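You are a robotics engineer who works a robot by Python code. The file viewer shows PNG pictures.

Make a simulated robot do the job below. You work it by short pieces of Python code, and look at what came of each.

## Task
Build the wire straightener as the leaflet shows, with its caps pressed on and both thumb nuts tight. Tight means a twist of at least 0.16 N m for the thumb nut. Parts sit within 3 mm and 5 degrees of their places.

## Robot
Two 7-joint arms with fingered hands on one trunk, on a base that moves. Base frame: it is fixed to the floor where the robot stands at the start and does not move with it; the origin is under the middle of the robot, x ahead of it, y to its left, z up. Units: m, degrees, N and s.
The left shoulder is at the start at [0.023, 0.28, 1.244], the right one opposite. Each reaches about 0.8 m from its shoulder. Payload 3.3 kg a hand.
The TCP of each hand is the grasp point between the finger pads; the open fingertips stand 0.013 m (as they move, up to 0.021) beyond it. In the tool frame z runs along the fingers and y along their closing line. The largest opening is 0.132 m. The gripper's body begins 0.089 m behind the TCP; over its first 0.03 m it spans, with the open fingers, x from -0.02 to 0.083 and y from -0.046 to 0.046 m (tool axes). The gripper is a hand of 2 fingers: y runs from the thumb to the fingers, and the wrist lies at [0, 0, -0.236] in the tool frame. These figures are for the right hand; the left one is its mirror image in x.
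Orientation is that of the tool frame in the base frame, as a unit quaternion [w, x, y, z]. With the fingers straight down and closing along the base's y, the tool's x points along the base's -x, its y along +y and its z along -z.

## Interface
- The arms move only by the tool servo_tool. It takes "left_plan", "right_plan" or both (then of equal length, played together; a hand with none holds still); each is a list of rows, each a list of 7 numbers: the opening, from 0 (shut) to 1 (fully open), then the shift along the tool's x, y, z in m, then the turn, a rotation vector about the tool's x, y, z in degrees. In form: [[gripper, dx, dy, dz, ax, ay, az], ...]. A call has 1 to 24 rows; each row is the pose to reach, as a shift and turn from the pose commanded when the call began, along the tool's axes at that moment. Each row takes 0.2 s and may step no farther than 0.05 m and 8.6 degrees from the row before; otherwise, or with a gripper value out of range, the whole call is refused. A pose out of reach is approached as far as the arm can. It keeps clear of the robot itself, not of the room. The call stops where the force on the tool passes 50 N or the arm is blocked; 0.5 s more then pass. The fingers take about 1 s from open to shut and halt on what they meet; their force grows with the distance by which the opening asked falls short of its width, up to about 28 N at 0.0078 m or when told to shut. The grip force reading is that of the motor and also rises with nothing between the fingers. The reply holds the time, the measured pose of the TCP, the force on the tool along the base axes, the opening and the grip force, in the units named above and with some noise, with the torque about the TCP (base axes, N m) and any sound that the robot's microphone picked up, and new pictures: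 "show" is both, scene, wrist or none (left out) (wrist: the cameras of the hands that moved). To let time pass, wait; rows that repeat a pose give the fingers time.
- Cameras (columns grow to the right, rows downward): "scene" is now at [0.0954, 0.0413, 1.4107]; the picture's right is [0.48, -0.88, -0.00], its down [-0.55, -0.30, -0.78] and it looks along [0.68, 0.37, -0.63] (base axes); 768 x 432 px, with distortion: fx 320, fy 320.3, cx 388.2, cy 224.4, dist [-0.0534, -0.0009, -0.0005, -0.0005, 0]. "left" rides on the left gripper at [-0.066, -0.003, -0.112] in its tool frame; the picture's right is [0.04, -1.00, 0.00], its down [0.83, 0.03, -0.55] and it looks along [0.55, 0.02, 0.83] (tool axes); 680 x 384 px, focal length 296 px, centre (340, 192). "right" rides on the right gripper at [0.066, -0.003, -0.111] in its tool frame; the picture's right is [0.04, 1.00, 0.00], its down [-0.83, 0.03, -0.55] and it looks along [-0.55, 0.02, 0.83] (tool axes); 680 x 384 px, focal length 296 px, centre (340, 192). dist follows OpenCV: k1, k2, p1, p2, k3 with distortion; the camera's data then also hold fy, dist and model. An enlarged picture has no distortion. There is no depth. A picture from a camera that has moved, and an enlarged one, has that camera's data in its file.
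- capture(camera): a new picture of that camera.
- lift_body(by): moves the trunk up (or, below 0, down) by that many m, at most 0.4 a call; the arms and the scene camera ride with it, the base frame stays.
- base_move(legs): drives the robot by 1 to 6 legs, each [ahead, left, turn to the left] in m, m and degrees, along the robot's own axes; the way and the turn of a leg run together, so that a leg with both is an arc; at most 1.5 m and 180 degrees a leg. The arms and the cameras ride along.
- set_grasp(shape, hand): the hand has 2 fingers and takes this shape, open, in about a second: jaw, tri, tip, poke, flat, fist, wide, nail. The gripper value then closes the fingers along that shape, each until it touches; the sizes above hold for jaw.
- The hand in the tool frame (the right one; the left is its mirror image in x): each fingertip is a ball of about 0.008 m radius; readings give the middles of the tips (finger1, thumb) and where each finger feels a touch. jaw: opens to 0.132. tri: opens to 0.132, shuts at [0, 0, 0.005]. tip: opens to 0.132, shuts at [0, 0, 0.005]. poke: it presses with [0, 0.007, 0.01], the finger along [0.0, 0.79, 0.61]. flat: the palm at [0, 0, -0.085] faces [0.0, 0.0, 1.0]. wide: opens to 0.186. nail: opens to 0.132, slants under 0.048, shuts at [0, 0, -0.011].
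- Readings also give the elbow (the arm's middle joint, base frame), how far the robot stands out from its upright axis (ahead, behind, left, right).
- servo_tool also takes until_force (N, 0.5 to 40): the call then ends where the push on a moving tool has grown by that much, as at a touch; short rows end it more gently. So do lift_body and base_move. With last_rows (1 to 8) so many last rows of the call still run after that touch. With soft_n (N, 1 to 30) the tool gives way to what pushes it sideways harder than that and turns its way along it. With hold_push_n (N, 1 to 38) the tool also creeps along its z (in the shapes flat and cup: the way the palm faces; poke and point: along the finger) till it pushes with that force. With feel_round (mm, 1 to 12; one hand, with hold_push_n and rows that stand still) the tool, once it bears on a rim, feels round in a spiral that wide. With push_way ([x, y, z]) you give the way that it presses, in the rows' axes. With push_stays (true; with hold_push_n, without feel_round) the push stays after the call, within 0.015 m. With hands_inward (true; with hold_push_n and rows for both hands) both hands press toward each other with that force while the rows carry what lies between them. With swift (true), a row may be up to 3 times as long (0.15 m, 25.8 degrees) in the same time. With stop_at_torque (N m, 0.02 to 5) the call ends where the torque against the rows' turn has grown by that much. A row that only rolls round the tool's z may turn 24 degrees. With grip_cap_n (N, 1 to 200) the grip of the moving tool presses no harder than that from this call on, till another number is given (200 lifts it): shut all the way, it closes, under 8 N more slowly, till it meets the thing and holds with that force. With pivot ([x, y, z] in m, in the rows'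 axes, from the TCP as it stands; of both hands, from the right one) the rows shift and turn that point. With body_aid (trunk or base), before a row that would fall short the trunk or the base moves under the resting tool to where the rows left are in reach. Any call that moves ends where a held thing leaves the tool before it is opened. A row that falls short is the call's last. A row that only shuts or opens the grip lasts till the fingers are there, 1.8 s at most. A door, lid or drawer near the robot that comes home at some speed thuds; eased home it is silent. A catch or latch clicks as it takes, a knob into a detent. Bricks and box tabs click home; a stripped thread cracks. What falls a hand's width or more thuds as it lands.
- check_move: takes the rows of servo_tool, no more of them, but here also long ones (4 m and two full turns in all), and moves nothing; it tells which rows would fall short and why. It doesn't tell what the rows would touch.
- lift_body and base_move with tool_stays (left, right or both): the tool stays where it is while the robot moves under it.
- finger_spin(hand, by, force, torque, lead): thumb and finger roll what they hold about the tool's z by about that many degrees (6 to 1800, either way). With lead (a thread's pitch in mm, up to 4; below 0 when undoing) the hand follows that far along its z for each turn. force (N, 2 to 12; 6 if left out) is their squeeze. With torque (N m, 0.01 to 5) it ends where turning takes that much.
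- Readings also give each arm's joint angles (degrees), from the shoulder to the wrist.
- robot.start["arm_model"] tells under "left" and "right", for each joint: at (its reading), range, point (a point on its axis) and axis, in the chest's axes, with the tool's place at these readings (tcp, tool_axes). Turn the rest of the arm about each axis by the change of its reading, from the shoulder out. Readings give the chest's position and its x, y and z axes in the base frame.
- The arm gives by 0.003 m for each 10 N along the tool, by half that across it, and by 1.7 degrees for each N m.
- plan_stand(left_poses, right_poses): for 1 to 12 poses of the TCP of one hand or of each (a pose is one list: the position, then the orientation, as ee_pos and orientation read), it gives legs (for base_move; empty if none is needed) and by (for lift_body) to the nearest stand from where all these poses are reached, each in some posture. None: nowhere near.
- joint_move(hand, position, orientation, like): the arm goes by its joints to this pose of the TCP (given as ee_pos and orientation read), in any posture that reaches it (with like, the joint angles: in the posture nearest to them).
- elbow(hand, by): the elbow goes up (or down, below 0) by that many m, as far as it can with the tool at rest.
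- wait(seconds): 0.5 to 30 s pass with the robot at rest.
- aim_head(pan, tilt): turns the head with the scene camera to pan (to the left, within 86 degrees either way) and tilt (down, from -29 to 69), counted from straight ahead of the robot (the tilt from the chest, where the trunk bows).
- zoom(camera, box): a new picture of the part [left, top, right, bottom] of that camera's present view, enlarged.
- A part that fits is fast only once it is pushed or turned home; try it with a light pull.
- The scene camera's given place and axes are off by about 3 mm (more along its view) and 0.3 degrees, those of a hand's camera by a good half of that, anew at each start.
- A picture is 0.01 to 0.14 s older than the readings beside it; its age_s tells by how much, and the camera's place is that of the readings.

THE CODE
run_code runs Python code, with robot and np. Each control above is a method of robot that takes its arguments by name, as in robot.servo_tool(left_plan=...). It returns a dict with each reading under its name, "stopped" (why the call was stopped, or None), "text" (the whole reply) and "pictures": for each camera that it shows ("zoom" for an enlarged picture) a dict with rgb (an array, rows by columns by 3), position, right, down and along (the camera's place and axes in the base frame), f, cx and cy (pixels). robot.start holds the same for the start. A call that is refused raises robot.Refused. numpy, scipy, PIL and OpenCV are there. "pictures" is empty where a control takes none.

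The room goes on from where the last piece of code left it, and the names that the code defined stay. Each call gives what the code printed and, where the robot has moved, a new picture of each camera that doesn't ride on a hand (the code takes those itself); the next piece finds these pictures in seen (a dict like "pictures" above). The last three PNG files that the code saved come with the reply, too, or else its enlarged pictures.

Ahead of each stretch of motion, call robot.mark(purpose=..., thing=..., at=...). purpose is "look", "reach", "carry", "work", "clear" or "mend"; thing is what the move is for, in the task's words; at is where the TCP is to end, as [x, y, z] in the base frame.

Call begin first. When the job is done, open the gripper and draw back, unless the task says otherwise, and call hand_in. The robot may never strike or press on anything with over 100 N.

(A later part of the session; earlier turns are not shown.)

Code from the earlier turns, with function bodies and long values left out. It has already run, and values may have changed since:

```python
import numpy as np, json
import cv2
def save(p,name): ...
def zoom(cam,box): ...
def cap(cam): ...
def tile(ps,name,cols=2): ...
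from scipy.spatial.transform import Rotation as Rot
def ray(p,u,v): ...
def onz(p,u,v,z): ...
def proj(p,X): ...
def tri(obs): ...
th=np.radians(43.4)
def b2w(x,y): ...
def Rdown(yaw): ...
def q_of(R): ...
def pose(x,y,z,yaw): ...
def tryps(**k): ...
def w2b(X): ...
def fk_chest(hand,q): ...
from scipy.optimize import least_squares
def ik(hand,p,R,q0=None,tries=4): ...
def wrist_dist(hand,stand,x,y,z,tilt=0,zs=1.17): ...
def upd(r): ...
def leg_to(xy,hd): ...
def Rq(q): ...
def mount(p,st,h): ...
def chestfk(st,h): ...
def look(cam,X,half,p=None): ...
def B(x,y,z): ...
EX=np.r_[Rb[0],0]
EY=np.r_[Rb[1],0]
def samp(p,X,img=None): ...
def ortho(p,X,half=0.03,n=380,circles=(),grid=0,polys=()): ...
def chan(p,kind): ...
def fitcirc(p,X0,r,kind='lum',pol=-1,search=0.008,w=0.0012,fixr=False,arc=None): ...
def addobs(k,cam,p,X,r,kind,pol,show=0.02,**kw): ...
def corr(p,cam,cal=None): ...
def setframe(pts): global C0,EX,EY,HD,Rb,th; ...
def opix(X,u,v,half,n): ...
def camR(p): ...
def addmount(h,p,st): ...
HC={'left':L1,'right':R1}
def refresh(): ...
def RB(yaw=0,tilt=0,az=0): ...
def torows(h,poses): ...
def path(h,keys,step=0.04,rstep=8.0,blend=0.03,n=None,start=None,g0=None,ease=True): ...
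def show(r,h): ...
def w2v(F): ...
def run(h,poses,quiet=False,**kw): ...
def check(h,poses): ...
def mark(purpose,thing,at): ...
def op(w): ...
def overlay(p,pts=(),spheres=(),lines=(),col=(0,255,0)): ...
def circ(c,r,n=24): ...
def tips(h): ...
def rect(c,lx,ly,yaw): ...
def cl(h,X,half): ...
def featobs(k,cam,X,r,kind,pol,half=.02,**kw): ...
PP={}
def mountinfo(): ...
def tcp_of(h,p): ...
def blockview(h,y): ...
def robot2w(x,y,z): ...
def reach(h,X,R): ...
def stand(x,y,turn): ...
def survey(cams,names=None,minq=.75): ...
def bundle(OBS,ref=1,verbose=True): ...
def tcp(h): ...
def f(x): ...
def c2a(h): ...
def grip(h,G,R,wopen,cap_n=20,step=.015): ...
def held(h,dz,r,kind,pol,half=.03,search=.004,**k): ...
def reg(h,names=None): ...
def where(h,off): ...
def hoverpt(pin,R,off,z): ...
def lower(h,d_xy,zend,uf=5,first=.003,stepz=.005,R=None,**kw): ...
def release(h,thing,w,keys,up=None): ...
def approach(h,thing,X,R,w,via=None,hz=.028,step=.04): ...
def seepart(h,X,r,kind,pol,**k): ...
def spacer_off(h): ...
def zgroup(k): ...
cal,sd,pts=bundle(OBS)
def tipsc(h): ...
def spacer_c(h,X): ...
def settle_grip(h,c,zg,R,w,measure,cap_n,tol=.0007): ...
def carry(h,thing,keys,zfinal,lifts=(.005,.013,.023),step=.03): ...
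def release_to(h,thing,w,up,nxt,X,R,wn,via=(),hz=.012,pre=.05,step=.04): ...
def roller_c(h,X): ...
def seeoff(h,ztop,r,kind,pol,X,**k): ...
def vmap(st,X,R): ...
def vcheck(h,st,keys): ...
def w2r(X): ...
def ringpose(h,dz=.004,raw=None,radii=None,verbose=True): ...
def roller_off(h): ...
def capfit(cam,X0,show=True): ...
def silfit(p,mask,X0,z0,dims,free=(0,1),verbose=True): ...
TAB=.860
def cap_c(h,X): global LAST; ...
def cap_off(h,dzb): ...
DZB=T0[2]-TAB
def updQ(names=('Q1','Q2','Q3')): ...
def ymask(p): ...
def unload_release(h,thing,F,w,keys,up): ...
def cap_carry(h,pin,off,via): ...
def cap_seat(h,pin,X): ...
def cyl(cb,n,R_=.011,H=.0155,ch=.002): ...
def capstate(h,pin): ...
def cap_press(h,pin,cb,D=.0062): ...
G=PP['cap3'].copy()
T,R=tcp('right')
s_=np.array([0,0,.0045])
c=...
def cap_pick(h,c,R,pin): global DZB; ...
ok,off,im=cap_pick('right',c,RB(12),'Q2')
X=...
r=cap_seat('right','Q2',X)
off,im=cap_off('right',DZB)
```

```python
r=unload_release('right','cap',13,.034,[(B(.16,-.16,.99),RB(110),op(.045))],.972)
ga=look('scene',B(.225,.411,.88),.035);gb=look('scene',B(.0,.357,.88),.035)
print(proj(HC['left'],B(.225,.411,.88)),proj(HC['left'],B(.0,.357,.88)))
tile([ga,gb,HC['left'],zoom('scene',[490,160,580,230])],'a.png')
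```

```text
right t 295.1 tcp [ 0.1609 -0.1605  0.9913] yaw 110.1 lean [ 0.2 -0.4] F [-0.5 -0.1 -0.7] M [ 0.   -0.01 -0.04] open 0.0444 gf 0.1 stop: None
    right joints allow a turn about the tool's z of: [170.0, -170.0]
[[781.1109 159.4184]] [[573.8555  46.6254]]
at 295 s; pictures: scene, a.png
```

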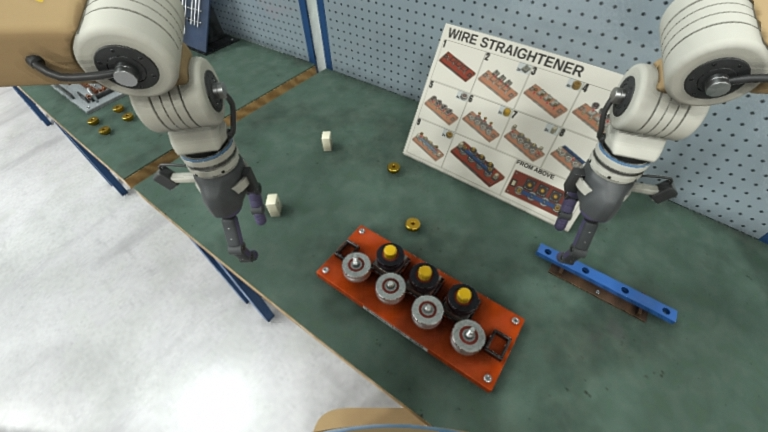

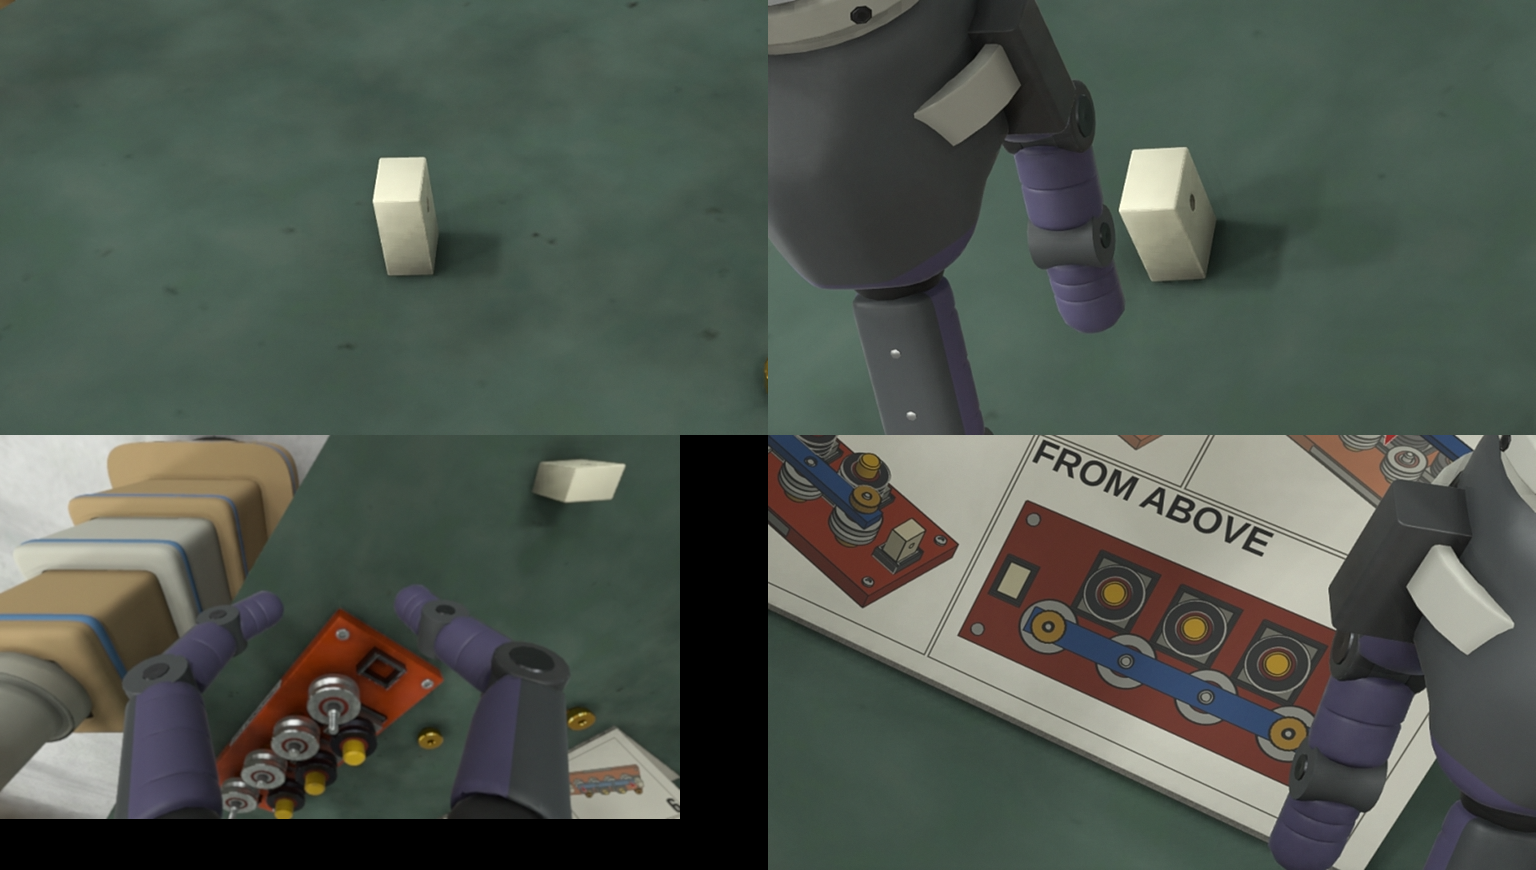

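```python
def contour(p,mask,X0):
    n,lab,st,cen=cv2.connectedComponentsWithStats(mask);uv=proj(p,X0)[0]
    k=1+np.argmin(np.hypot(*(cen[1:]-uv).T)+1e4*(st[1:,4]<300));m=(lab==k).astype(np.uint8)
    return max(cv2.findContours(m,cv2.RETR_EXTERNAL,cv2.CHAIN_APPROX_NONE)[0],key=len)[:,0].astype(float)+.5
def hullres(P,cn):
    hull=P[cv2.convexHull(P.astype(np.float32),returnPoints=False)[:,0]]
    e=np.roll(hull,-1,0)-hull;nn=np.c_[e[:,1],-e[:,0]];nn/=np.linalg.norm(nn,axis=1)[:,None]+1e-9
    nn*=np.sign(((hull-hull.mean(0))*nn).sum(1))[:,None]
    return (cn@nn.T-(hull*nn).sum(1)).max(1)+.5
def boxpts(x):
    # x: plate X,Y, z0, yaw(rad), L, W, H, tilt about L axis, tilt about W axis
    Q=Rot.from_euler('z',th+x[3])*Rot.from_rotvec([x[7],x[8],0])
    return B(*x[:3])+Q.apply([[a*x[4]/2,b*x[5]/2,c*x[6]] for c in(0,1) for a,b in((1,1),(1,-1),(-1,-1),(-1,1))])
def boxlines(x):
    P=boxpts(x);return [P[[0,1,2,3,0]],P[[4,5,6,7,4]]]+[P[[i,i+4]] for i in range(4)]
def wmask(p):
    a=p['rgb'].astype(np.float32);return ((a[...,0]>=.93*a[...,1])&(a[...,0]>a[...,2]*1.04)&(a[...,0]<1.25*a[...,1])&(a[...,2]>.55*a[...,0])&(a.mean(2)>45)).astype(np.uint8)
def boxfit(views,x0,free,verbose=True):
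    x0=np.array(x0,float);cns=[contour(p,cv2.morphologyEx(m,cv2.MORPH_OPEN,np.ones((3,3),np.uint8)),boxpts(x0).mean(0)) for p,m in views]
    def f(y):
        x=x0.copy();x[list(free)]=y;return np.concatenate([hullres(proj(p,boxpts(x)),cn) for (p,m),cn in zip(views,cns)])
    y=x0[list(free)];sc=np.array([1e-3,1e-3,1e-3,.03,1e-3,1e-3,1e-3,.03,.03])[list(free)]
    for fs in(8,1.2):
        s=least_squares(lambda d:f(y+d*sc),np.zeros(len(y)),loss='cauchy',f_scale=fs,diff_step=1e-3);y=y+s.x*sc
    x=x0.copy();x[list(free)]=y
    if verbose: print('box',x[:3].round(4),'yaw %.1f'%np.degrees(x[3]),(x[4:7]*1e3).round(1),'tilt',np.degrees(x[7:]).round(1),'med',np.median(np.abs(s.fun)).round(2))
    return x
pa,pb=corr(ga,'scene'),corr(gb,'scene');pl=cl('left',B(0,.357,.88),.035)
g1=boxfit([(pa,wmask(pa))],[.227,.412,TAB,.6,.03,.02,.04,0,0],(0,1,3,4,5,6))
g2=boxfit([(pb,wmask(pb)),(pl,wmask(pl))],[.0,.36,TAB,.6,.03,.02,.04,0,0],(0,1,3,4,5,6))
tile([overlay(pa,lines=boxlines(g1)),overlay(pb,lines=boxlines(g2)),overlay(pl,lines=boxlines(g2))],'a.png')
for p,g,uv in((pa,g1,(428,205)),(pb,g2,(1192-768,202))):
    o,d=ray(p,*uv);P=boxpts(g);n=P[0]-P[1];n/=np.linalg.norm(n);X=o+d*((P[1]-o)@n)/(d@n);print('hole z above bench',X[2]-TAB)
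```

```text
box [0.2282 0.4134 0.86  ] yaw 37.3 [31.  19.4 38.6] tilt [0. 0.] med 0.3
box [-0.0004  0.3584  0.86  ] yaw 39.4 [28.6 19.8 40.8] tilt [0. 0.] med 0.46
hole z above bench 0.02248431640803983
hole z above bench 0.03023919499737704
at 295 s; pictures: a.png
```

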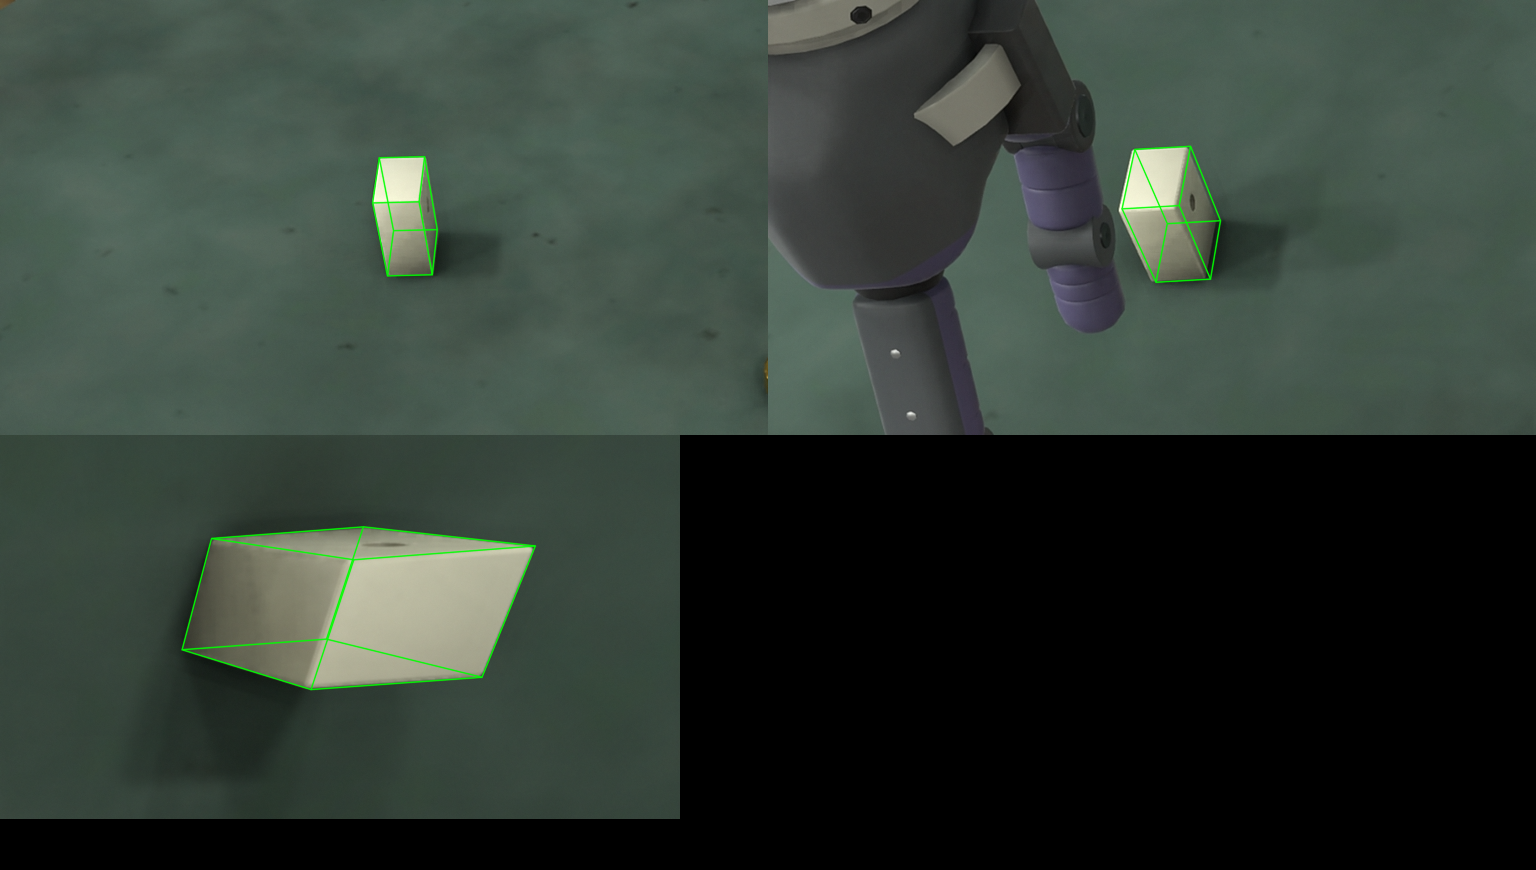

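```python
GH=.895
def gk(g): 
    y=np.degrees(g[3])+90;return [(B(g[0],g[1],.93),RB(y)),(B(g[0],g[1],GH),RB(y)),(B(g[0],g[1],.925),RB(y))]
for st in[(-.32,-.04,-15),(-.33,-.04,-15),(-.335,-.03,-16),(-.335,-.02,-18),(-.34,-.04,-16),(-.33,-.06,-15)]:
    vcheck('left',st,[(B(.15,.3,.96),RB(110))]+gk(g1)+[(B(.09,0,.965),RB(95)),(B(.03,-.1525,.95),RB(90)),(B(0,-.1525,.94),RB(90)),(B(0,-.1525,.912),RB(90)),(B(0,-.1525,.96),RB(90)),(B(.08,0,.96),RB(90)),(B(.06,.3,.94),RB(120))]+gk(g2)+[(B(.01,.18,.94),RB(90)),(B(0,.1525,.94),RB(90)),(B(0,.1525,.912),RB(90)),(B(0,.1525,.95),RB(90))])
```

```text
(-0.32, -0.04, -15) left hand would fall short: row 12, 15 (row 12: joint 3, 5 at its end (1 is at the shoulder); short by 0.028 m and 3.0 degrees; another posture of the arm reaches the las
(-0.33, -0.04, -15) left hand would fall short: row 12, 14 (row 12: joint 3, 5 at its end (1 is at the shoulder); short by 0.022 m and 2.0 degrees; another posture of the arm reaches the las
(-0.335, -0.03, -16) left hand would fall short: row 6, 8, 9, 12, 14 (row 6: the arm would meet the robot's body; short by 0.01 m and 0.0 degrees; another posture of the arm reaches the last 
(-0.335, -0.02, -18) left hand would fall short: row 6, 8, 12, 13, 14 (row 6: the arm would meet the robot's body; short by 0.006 m and 0.0 degrees; another posture of the arm reaches the las
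(-0.34, -0.04, -16) left hand would fall short: row 12, 14 (row 12: joint 3, 5 at its end (1 is at the shoulder); short by 0.023 m and 2.0 degrees; another posture of the arm reaches the las
(-0.33, -0.06, -15) left hand would fall short: row 12, 13, 14, 15 (row 12: joint 3, 5 at its end (1 is at the shoulder); short by 0.036 m and 4.0 degrees; another posture of the arm reaches
at 295 s; pictures: scene
```

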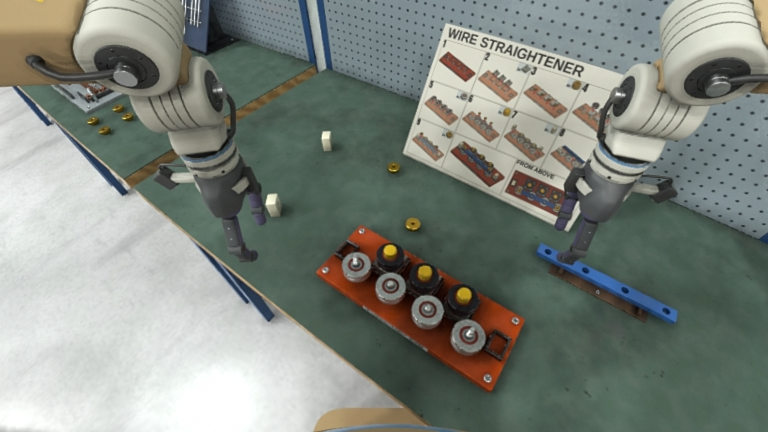

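```python
G=B(g1[0],g1[1],GH);mark('reach','guide',G)
r=stand(-.322,-.042,-15);print(w2b(tcp('left')[0]),w2b(tcp('right')[0]))
ps_=cl('scene',G-[0,0,.015],.035);g1=boxfit([(ps_,wmask(ps_))],np.r_[g1[:4],.03,.02,.04,0,0],(0,1,3))
G=B(g1[0],g1[1],GH);yw=np.degrees(g1[3])+90
r=approach('left','guide',G,RB(yw),.05,via=[(B(.18,.33,.965),RB(yw-8),op(.05))],hz=.02)
def handview(h,X,half):
    s=c2a(h);p=corr(look(h,X-s,half,HC[h]),h);p['position']=p['position']+s;return p
def guide_c(h,X):
    global GB,LAST
    p=handview(h,np.r_[X[:2],.885],.035);GB=boxfit([(p,wmask(p))],GB,(0,1,3));c=B(GB[0],GB[1],.9)
    T,R=tcp(h);print('guide from TCP',(R.inv().apply(c-T)*1e3).round(1));LAST=overlay(p,lines=boxlines(GB));return c
if r:
    GB=g1.copy();c=guide_c('left',G);tile([LAST,overlay(ps_,lines=boxlines(g1))],'a.png')
```

```text
stand [-0.3203 -0.0388] -15.2 t 297.8 None
[0.1052 0.0612 0.9936] [-0.0256 -0.3987  0.9906]
box [0.2283 0.4119 0.86  ] yaw 37.3 [30. 20. 40.] tilt [0. 0.] med 0.44
left t 301.3 tcp [0.2276 0.4128 0.9153] yaw 127.2 lean [-0.1 -0.2] F [ 0.  -1.  -0.4] M [-0.02 -0.01  0.02] open 0.05 gf 0.0 stop: None
    left joints allow a turn about the tool's z of: [140.0, -220.0]
box [0.2282 0.4117 0.86  ] yaw 36.6 [30. 20. 40.] tilt [0. 0.] med 0.38
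guide from TCP [ 1.2  0.2 15.3]
at 301 s; pictures: scene, a.png
```

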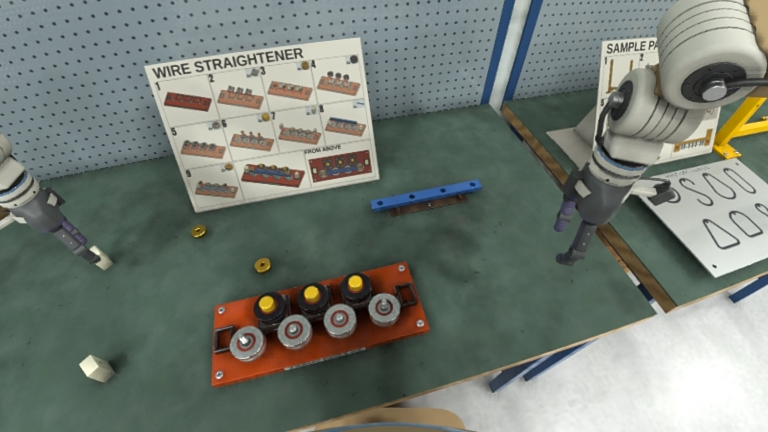

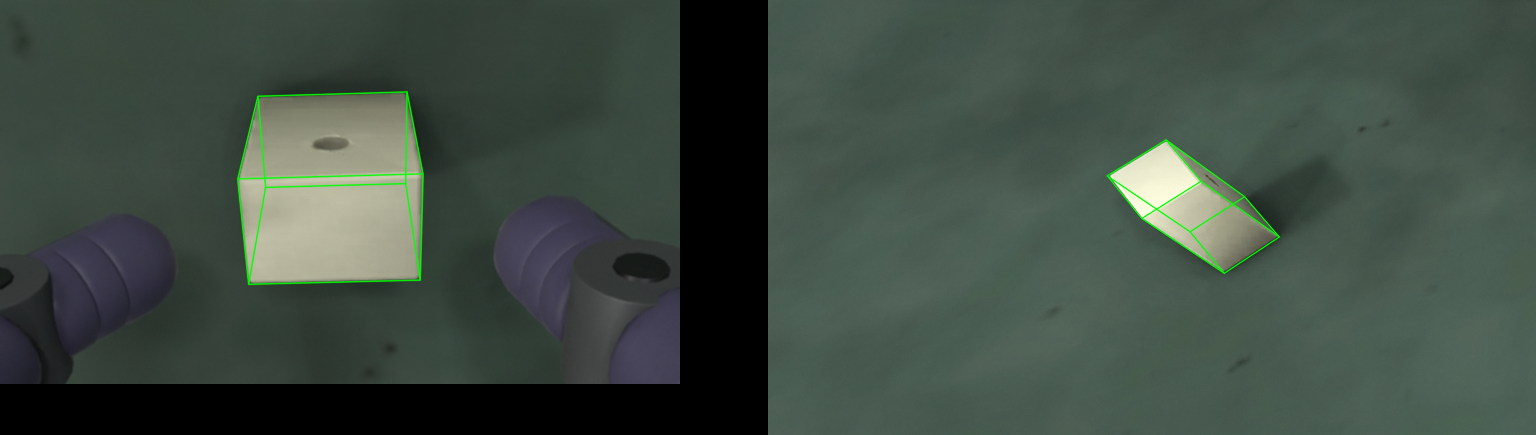

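```python
def guide_off(h):
    """held guide: bottom middle in tool axes, and its yaw and tilt"""
    global LAST
    T,R=tcp_of(h,HC[h]);p=corr(look(h,T-[0,0,.012],.033,HC[h]),h);b=w2b(T);y=R.apply([0,1,0]);yaw=np.arctan2(-y@EX,y@EY)-np.pi/2
    x=boxfit([(p,wmask(p))],[b[0],b[1],b[2]-DZB,yaw,.03,.02,.04,0,0],(0,1,3),verbose=False)
    off=R.inv().apply(B(*x[:3])-T);print('guide bottom at',(off*1e3).round(1),'yaw in hand %.1f'%np.degrees(x[3]-yaw));LAST=overlay(p,lines=boxlines(x));return off,np.degrees(x[3]-yaw)
def guide_pick(h,c,yw,dest):
    global DZB
    r=settle_grip(h,c,GH,RB(yw),.042,guide_c,7,tol=.001)
    DZB=tcp(h)[0][2]-TAB;off,dy=guide_off(h);a=LAST
    mark('carry','guide',dest)
    T,R=tcp(h);r=run(h,[(T+[0,0,d],R,0) for d in(.003,.008,.014)])
    off2,dy=guide_off(h);tile([a,LAST],'b.png');return (not r['stopped']) and np.abs(off2-off).max()<.0012,off2,dy
ok,off,dy=guide_pick('left',c,126.8,B(0,-.1525,.913))
if ok:
    Rn=RB(90-dy);H=np.r_[(B(0,-.1525,0)-Rn.apply(off))[:2],.932]
    ps=path('left',[(B(.20,.37,.945),RB(122),0),(B(.11,-.03,.965),Rn,0),(B(.075,-.1525,.955),None,0),(H+.015*EX+[0,0,.015],None,0),(H,None,0)],step=.032)
    c_=check('left',ps)
    if 'every row' in c_['text']:
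        r=run('left',ps)
        if not r['stopped']:
            off,dy=guide_off('left');X=where('left',off);print('bottom at',w2b(X));tile([LAST,cl('scene',B(0,-.1525,.9),.04)],'a.png')
```

```text
box [0.228  0.4111 0.86  ] yaw 37.0 [30. 20. 40.] tilt [0. 0.] med 0.41
guide from TCP [-0.  -0.8 -5. ]
left t 303.5 tcp [0.2275 0.4109 0.895 ] yaw 127.1 lean [-0.1 -0.1] F [ 0.6 -0.3 -0.4] M [-0.03  0.01 -0.03] open 0.0277 gf 6.9 stop: None
    left_mean force: [0.17, 0.2, 0.07] | left_touch: [[-0.0002, 0.0149, 0.005], [-0.0004, -0.0134, 0.004]] | right_mean force: [-0.06, 0.11, 0.11] | left joints allow a turn about the tool's z of: [140.0, -230.0]
guide bottom at [ 0.3  1.1 35. ] yaw in hand -0.4
left t 304.4 tcp [0.2283 0.4107 0.9085] yaw 127.1 lean [ 0. -0.] F [-0.2 -0.1  0.6] M [ 0.01 -0.01  0.  ] open 0.0272 gf 7.0 stop: None
    left_touch: [[-0.0001, 0.0164, 0.0051], [-0.0001, -0.0141, 0.0037]] | left joints allow a turn about the tool's z of: [140.0, -220.0]
guide bottom at [ 0.4  1.2 35. ] yaw in hand -0.6
23 rows: every row is in reach
left fingertips at the last pose, as now bent (base frame): [[0.578, 0.204, 0.926], [0.608, 0.234, 0.927]]
left t 309.8 tcp [ 0.0003 -0.1543  0.9312] yaw 90.7 lean [-0. -0.] F [-0.2  0.5  0. ] M [ 0.01 -0.02 -0.03] open 0.0274 gf 7.2 stop: None
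    left_touch: [[-0.0002, 0.0159, 0.0047], [0.0003, -0.0135, 0.0045]] | left joints allow a turn about the tool's z of: [10.0, -150.0]
guide bottom at [ 0.4  1.  35. ] yaw in hand -0.9
reg [1.7 0.1 0.3] [('sBR', [1.8, 0.2]), ('sFR', [1.6, -0.2])]
bottom at [-0.0015 -0.1554  0.8963]
at 310 s; pictures: scene, b.png, a.png
```

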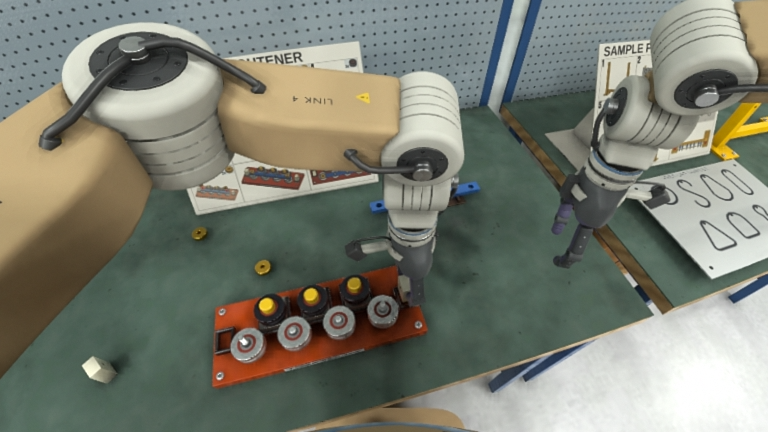

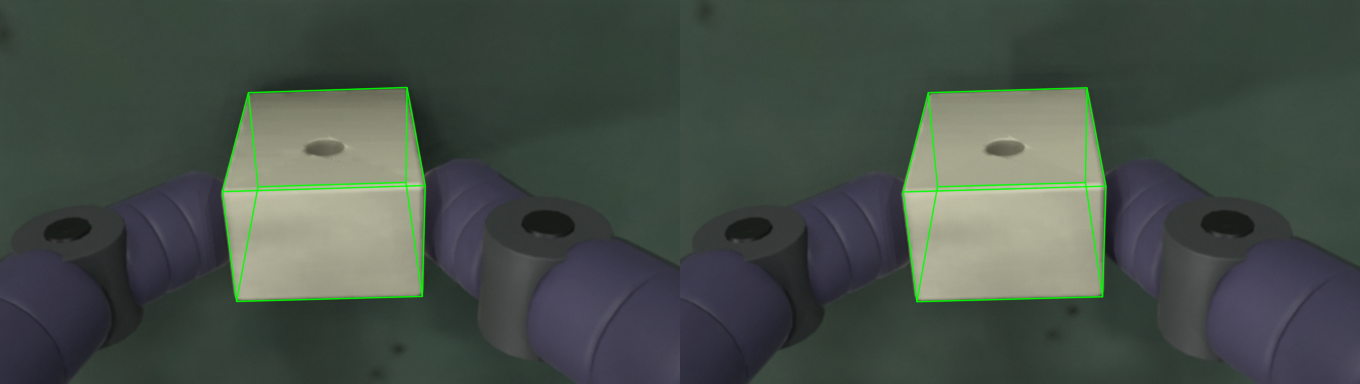

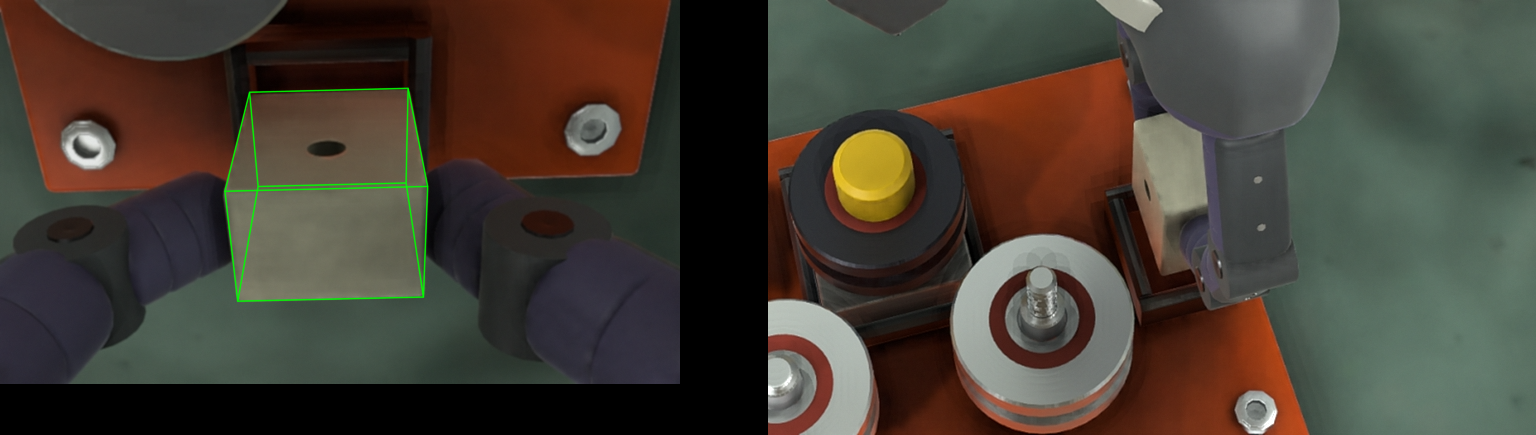

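```python
s=reg('left');p=cl('left',B(0,-.153,.89),.035);p['position']=p['position']-s
psL=cl('scene',B(0,.153,.89),.035);psR=cl('scene',B(0,-.153,.89),.035)
tile([ortho(p,B(-.001,-.153,.888),.028,504,grid=.005),ortho(psR,B(-.001,-.153,.888),.028,504,grid=.005),ortho(psL,B(-.001,.153,.888),.028,504,grid=.005)],'a.png',3)
```

```text
reg [1.7 0.1 0.3] [('sBR', [1.8, 0.2]), ('sFR', [1.6, -0.2])]
at 310 s; pictures: a.png
```

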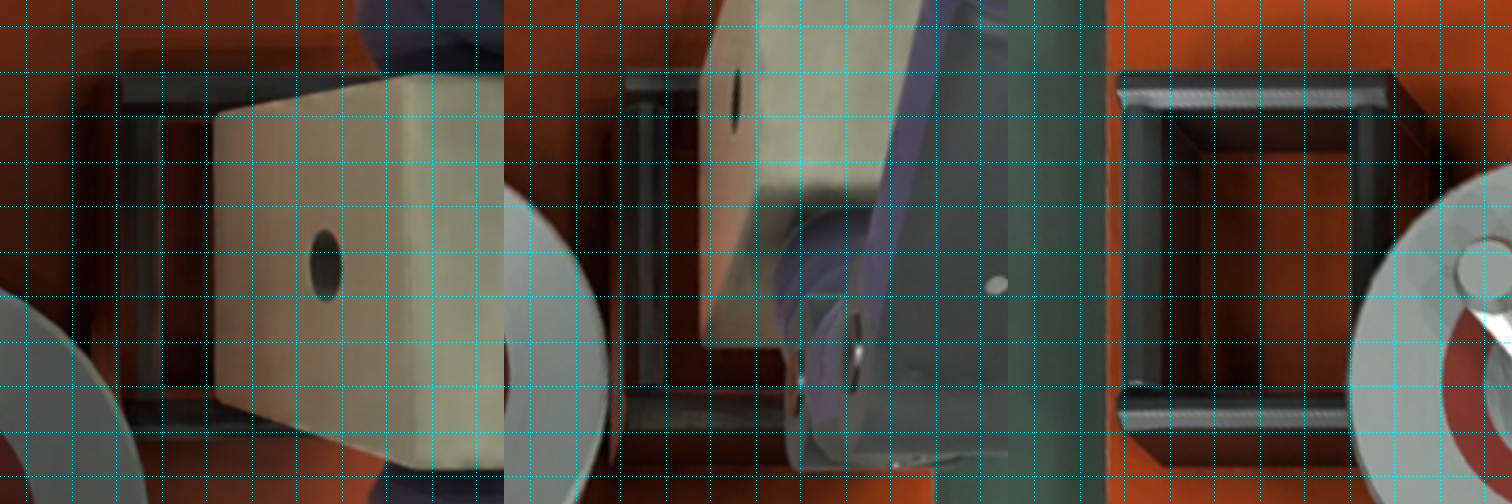

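```python
r=lower('left',B(-.0013,-.1532,0)-X,.9112,uf=4,first=.002,stepz=.004)
off,dy=guide_off('left');X=where('left',off);print('bottom at',w2b(X));tile([LAST,cl('scene',B(0,-.1525,.9),.04)],'a.png')
```

```text
left t 311.6 tcp [-0.0003 -0.1519  0.9117] yaw 90.6 lean [-0.  -0.1] F [-0.8 -0.8  0.9] M [-0.02  0.04  0.02] open 0.0273 gf 7.4 stop: None
    left_touch: [[-0.0007, 0.0162, 0.0051], [0.0001, -0.0142, 0.0036]] | left joints allow a turn about the tool's z of: [0.0, -160.0]
guide bottom at [ 1.1  0.8 35. ] yaw in hand -0.7
reg [-0.7  1.   0.2] [('P4', [-0.8, 1.0]), ('sBR', [-0.5, 0.9])]
bottom at [-0.001  -0.1534  0.8764]
at 312 s; pictures: scene, a.png
```

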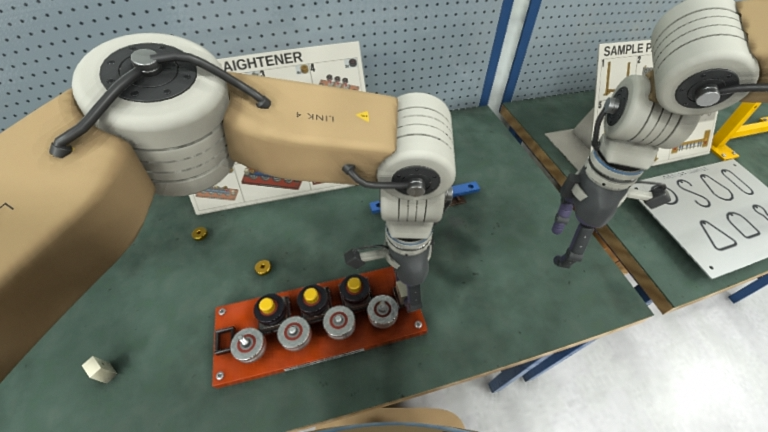

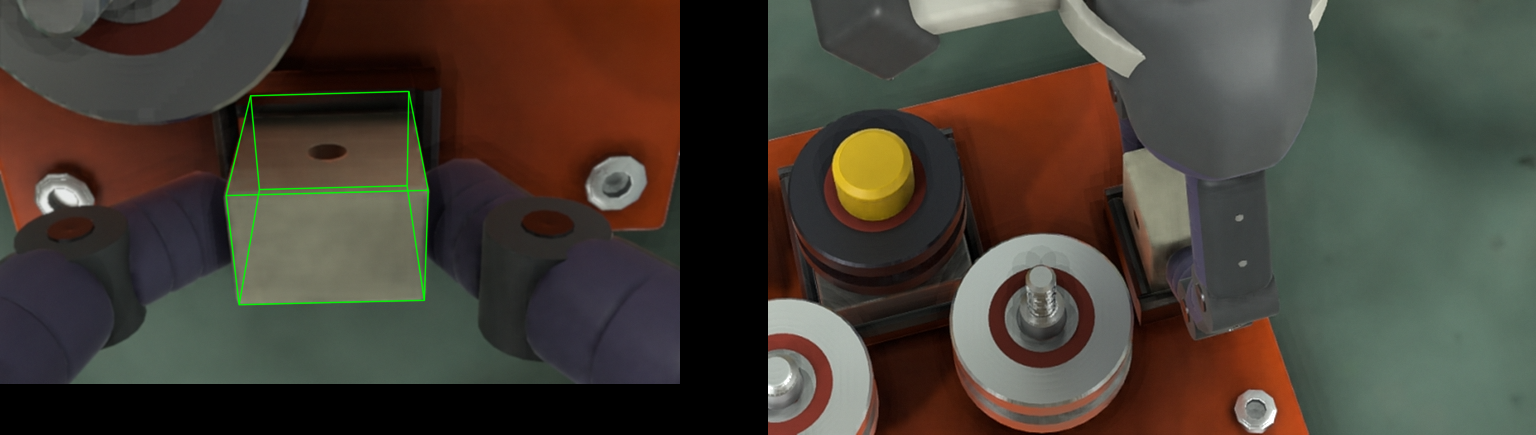

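```python
r=release('left','guide',.042,[(B(.06,.03,.985),RB(95),op(.05))],up=.975)
if r and not r['stopped']:
    G=B(g2[0],g2[1],GH);mark('reach','guide',G)
    r=stand(-.328,.015,6);print(w2b(tcp('left')[0]),w2b(tcp('right')[0]))
    ps_=cl('scene',G-[0,0,.015],.035);g2=boxfit([(ps_,wmask(ps_))],np.r_[g2[:4],.03,.02,.04,0,0],(0,1,3))
    G=B(g2[0],g2[1],GH);yw=np.degrees(g2[3])+90
    r=approach('left','guide',G,RB(yw),.05,hz=.02)
    if r:
        GB=g2.copy();c=guide_c('left',G);tile([LAST,cl('scene',B(0,-.13,.9),.04)],'a.png')
```

```text
left t 315.3 tcp [0.061  0.0325 0.9842] yaw 95.1 lean [0.2 0.2] F [-0.1  0.2  0.2] M [ 0.04 -0.01  0.01] open 0.0495 gf 0.1 stop: None
    left joints allow a turn about the tool's z of: [200.0, -150.0]
stand [-0.3264  0.0121] 5.8 t 317.2 None
[0.0016 0.22   0.9848] [ 0.0771 -0.2133  0.9919]
box [-0.0006  0.3597  0.86  ] yaw 40.2 [30. 20. 40.] tilt [0. 0.] med 0.82
left t 318.8 tcp [-0.0004  0.3593  0.9146] yaw 130.2 lean [0.1 0.2] F [ 0.8 -0.1  0.7] M [ 0.   -0.03  0.  ] open 0.0495 gf 0.0 stop: None
    left joints allow a turn about the tool's z of: [180.0, -160.0]
box [0.0002 0.3587 0.86  ] yaw 39.1 [30. 20. 40.] tilt [0. 0.] med 0.38
guide from TCP [ 1.  -0.  14.6]
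at 319 s; pictures: scene, a.png
```

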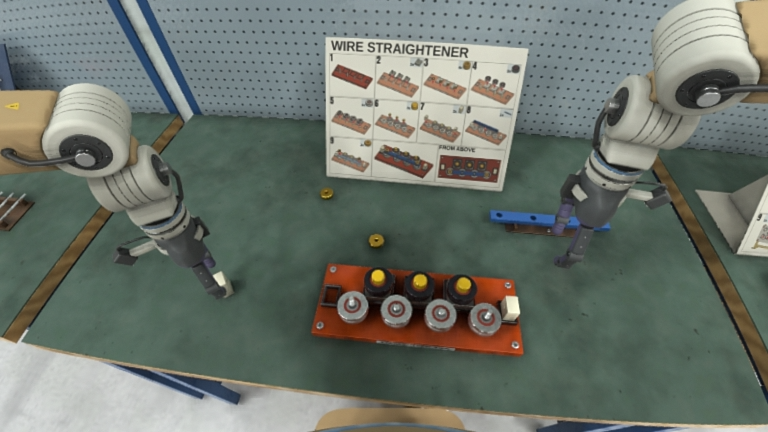

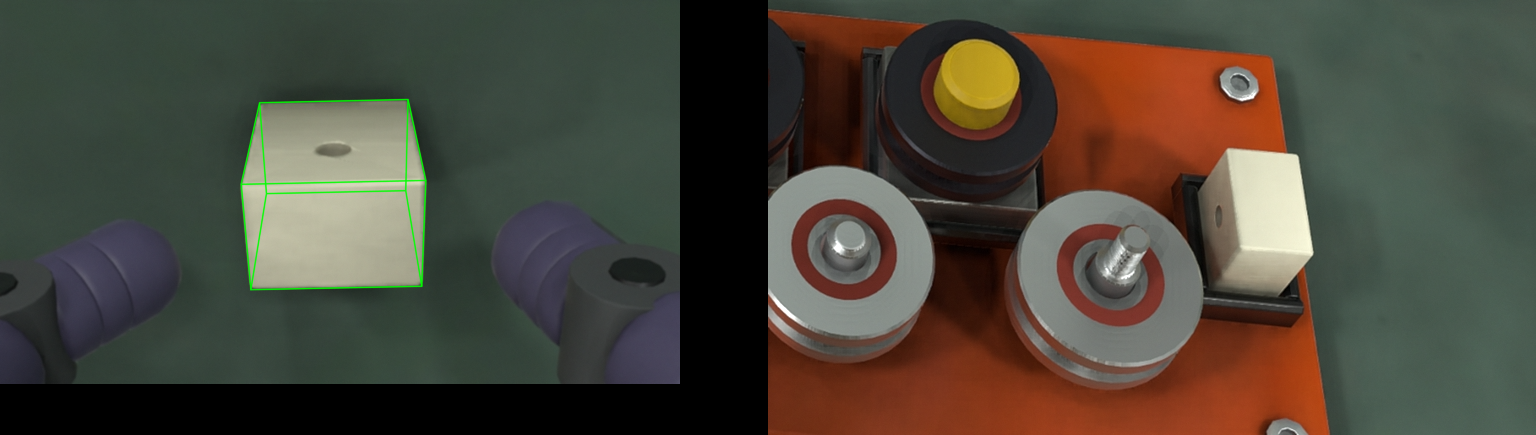

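```python
PK=B(-.0013,.1532,0)
ok,off,dy=guide_pick('left',c,129.3,PK+[0,0,.913])
if ok:
    Rn=RB(90-dy);H=np.r_[(PK-Rn.apply(off))[:2],.932]
    ps=path('left',[(B(0,.33,.935),RB(124),0),(H+.02*EY+[0,0,.014],Rn,0),(H,None,0)],step=.028)
    c_=check('left',ps)
    if 'every row' in c_['text']:
        r=run('left',ps)
        if not r['stopped']:
            off,dy=guide_off('left');X=where('left',off);print('bottom at',w2b(X));tile([LAST,cl('scene',B(0,.1525,.9),.04)],'a.png')
```

```text
box [-0.0004  0.3586  0.86  ] yaw 38.9 [30. 20. 40.] tilt [0. 0.] med 0.43
guide from TCP [-0.3 -0.3 -4.2]
left t 320.9 tcp [0.0002 0.3596 0.8961] yaw 129.4 lean [-0.  -0.3] F [-0.8  0.1 -0.5] M [0.03 0.   0.02] open 0.0265 gf 6.5 stop: None
    left_mean force: [0.25, 0.15, 0.26] | left_touch: [[-0.0001, 0.0164, 0.0058], [-0.0005, -0.0138, 0.0038]] | right_mean force: [0.04, 0.06, 0.0] | left joints allow a turn about the tool's z of: [180.0, -170.0]
guide bottom at [ 0.6  0.4 36.1] yaw in hand -0.4
left t 321.9 tcp [-0.0005  0.3591  0.9088] yaw 129.4 lean [-0.  -0.3] F [ 0.1 -0.6 -0.6] M [-0.02 -0.01 -0.01] open 0.0264 gf 7.1 stop: None
    left_touch: [[0.0006, 0.0158, 0.0052], [0.0005, -0.0136, 0.0042]] | left joints allow a turn about the tool's z of: [180.0, -170.0]
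guide bottom at [ 0.6  0.4 36.2] yaw in hand -0.4
9 rows: every row is in reach
left fingertips at the last pose, as now bent (base frame): [[0.364, 0.421, 0.927], [0.394, 0.451, 0.928]]
left t 324.8 tcp [-0.0011  0.1528  0.9326] yaw 90.3 lean [0.1 0. ] F [-0.4 -0.1 -1.8] M [-0.02  0.01  0.  ] open 0.0264 gf 6.7 stop: None
    left_touch: [[-0.0004, 0.0165, 0.005], [-0.0004, -0.0142, 0.0043]] | left joints allow a turn about the tool's z of: [180.0, -170.0]
guide bottom at [ 0.7  0.5 36.1] yaw in hand -0.7
reg [0.2 0.1 0.2] [('P1', [0.1, -0.1]), ('sBL', [0.3, 0.1]), ('sFL', [0.2, 0.1])]
bottom at [-0.0015  0.1519  0.8964]
at 325 s; pictures: scene, b.png, a.png
```

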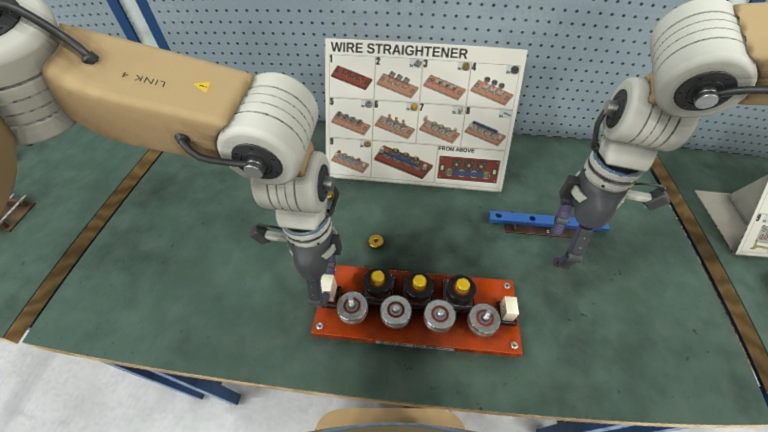

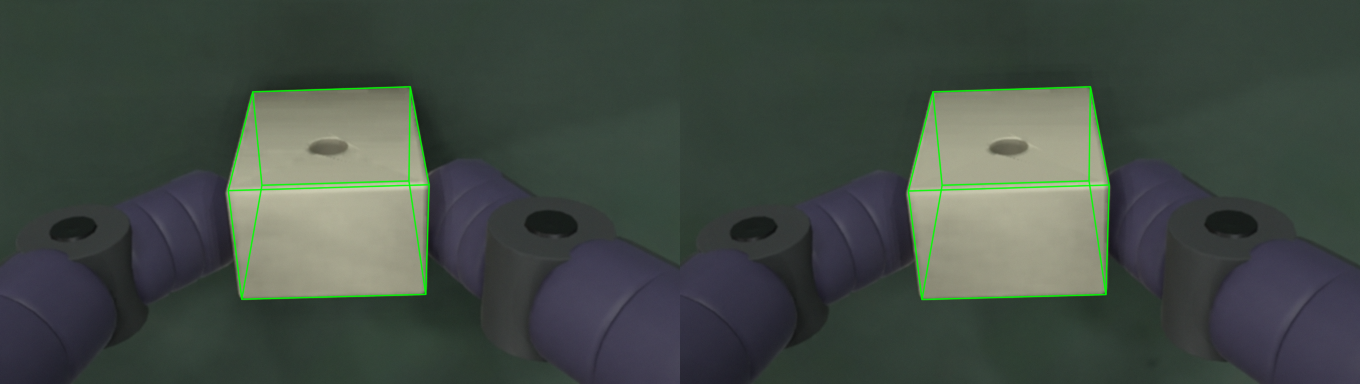

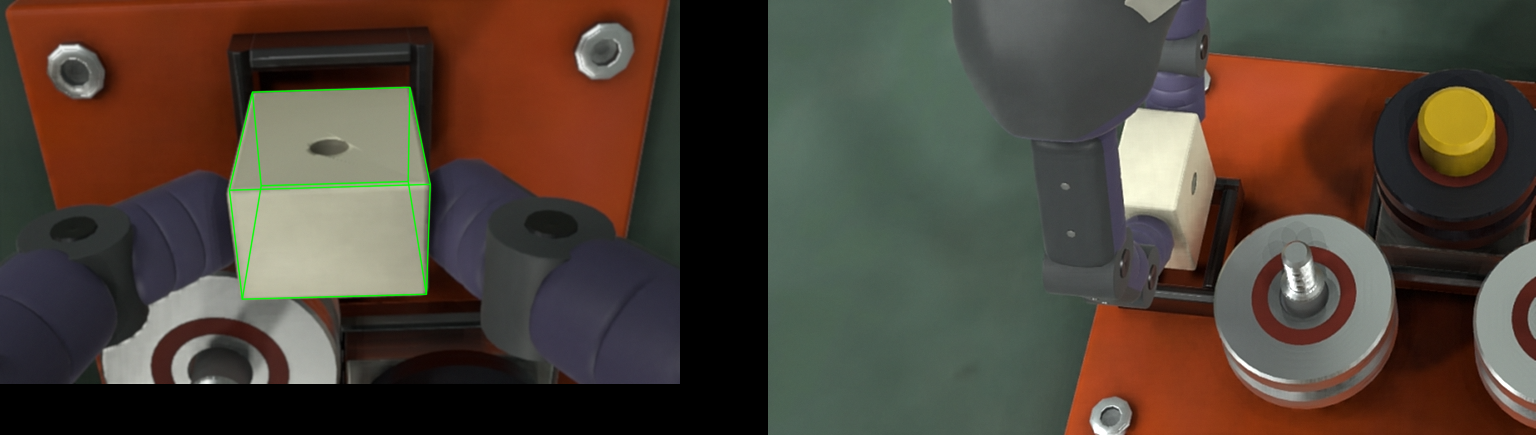

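```python
r=lower('left',PK-X,.912,uf=4,first=.002,stepz=.004)
a=cl('left',tcp('left')[0],.035)
if tcp('left')[0][2]<.916:
    r=release('left','guide',.042,[(B(.08,.25,.995),RB(90),op(.05))],up=.965)
def bmask(p):
    a=p['rgb'].astype(np.float32);return ((a[...,2]>1.45*a[...,0])&(a[...,2]>1.2*a[...,1])&(a[...,2]>30)).astype(np.uint8)
b1=cl('scene',B(.215,-.2,.89),.05);b2=cl('scene',B(.215,-.33,.89),.05);b3=cl('right',B(.215,-.22,.89),.1)
tile([a,b1,b2,b3],'a.png')
```

```text
left t 326.5 tcp [-0.0004  0.1538  0.9126] yaw 90.3 lean [ 0.2 -0. ] F [ 1.1 -0.7  0.9] M [0.02 0.01 0.  ] open 0.0271 gf 6.8 stop: None
    left_touch: [[-0.0006, 0.0152, 0.0049], [-0.0002, -0.0156, 0.0036]] | left joints allow a turn about the tool's z of: [180.0, -170.0]
left t 329.8 tcp [0.0797 0.2501 0.9936] yaw 89.8 lean [-0.2  0.3] F [ 0.7 -0.7 -0.7] M [ 0.02 -0.01  0.01] open 0.0497 gf 0.1 stop: None
    left joints allow a turn about the tool's z of: [160.0, -200.0]
at 330 s; pictures: scene, a.png
```

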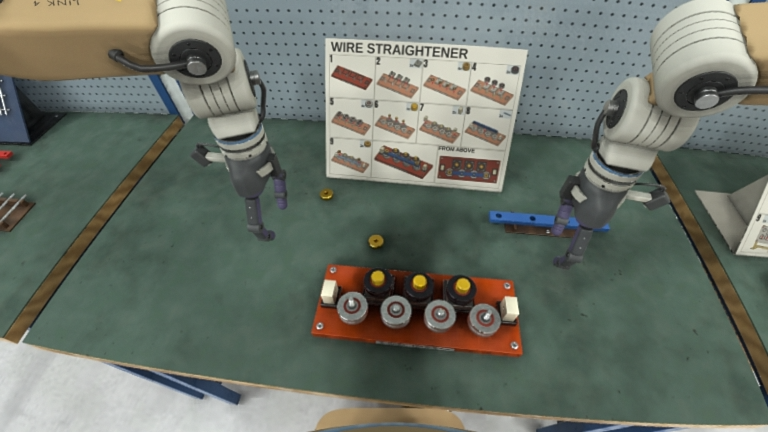

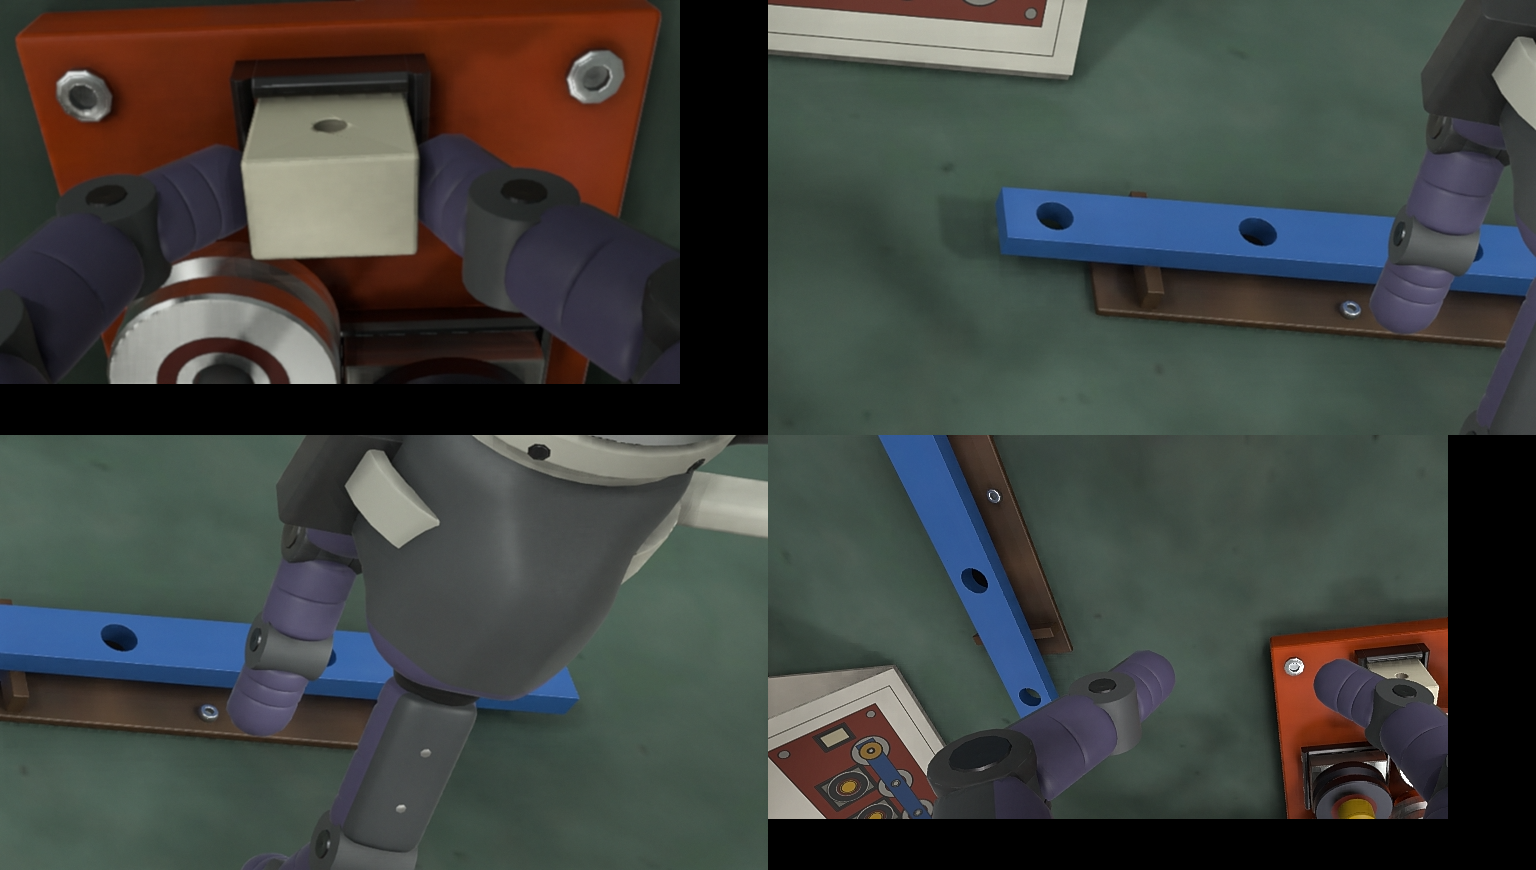

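```python
s=reg('right');b3s=dict(b3);b3s['position']=b3['position']-s
HB=[]
for us,ur in(((1054-768,215),(1030-768,696-435)),((1258-768,231),(974-768,580-435))):
    X,e=tri([(b1,*us),(b3s,*ur)]);obs=[]
    for cam in('scene','right'):
        p=cl(cam,X,.025)
        if cam=='right':p['position']=p['position']-s
        c_,rr,q=fitcirc(p,X,.0066,'blue',1,search=.002);obs.append((p,*proj(p,c_)[0]));print(cam,round(rr*1e3,2),q,end=' ')
    X,e=tri(obs);print(w2b(X),e);HB.append(X)
u=(HB[1]-HB[0]);print(np.linalg.norm(u),np.degrees(np.arctan2(u@EX,-u@EY)))
Xm=(HB[0]+HB[1])/2
tile([ortho(cl('scene',Xm,.06),Xm,.06,720,grid=.01),ortho(b3s,Xm,.06,720,grid=.01)],'a.png')
```

```text
reg [ 0.7  1.  -0.6] [('P4', [3.4, -3.6]), ('sBL', [0.7, 0.9]), ('sBR', [0.8, 1.1]), ('sFR', [1.1, 1.0])]
scene 6.56 1.0 right 6.64 1.0 [ 0.2173 -0.1617  0.8849] [0.1, 0.1]
scene 6.54 1.0 right 6.61 1.0 [ 0.2171 -0.2337  0.8851] [0.1, 0.1]
0.07203210776640438 -0.14746921451556794
at 330 s; pictures: a.png
```

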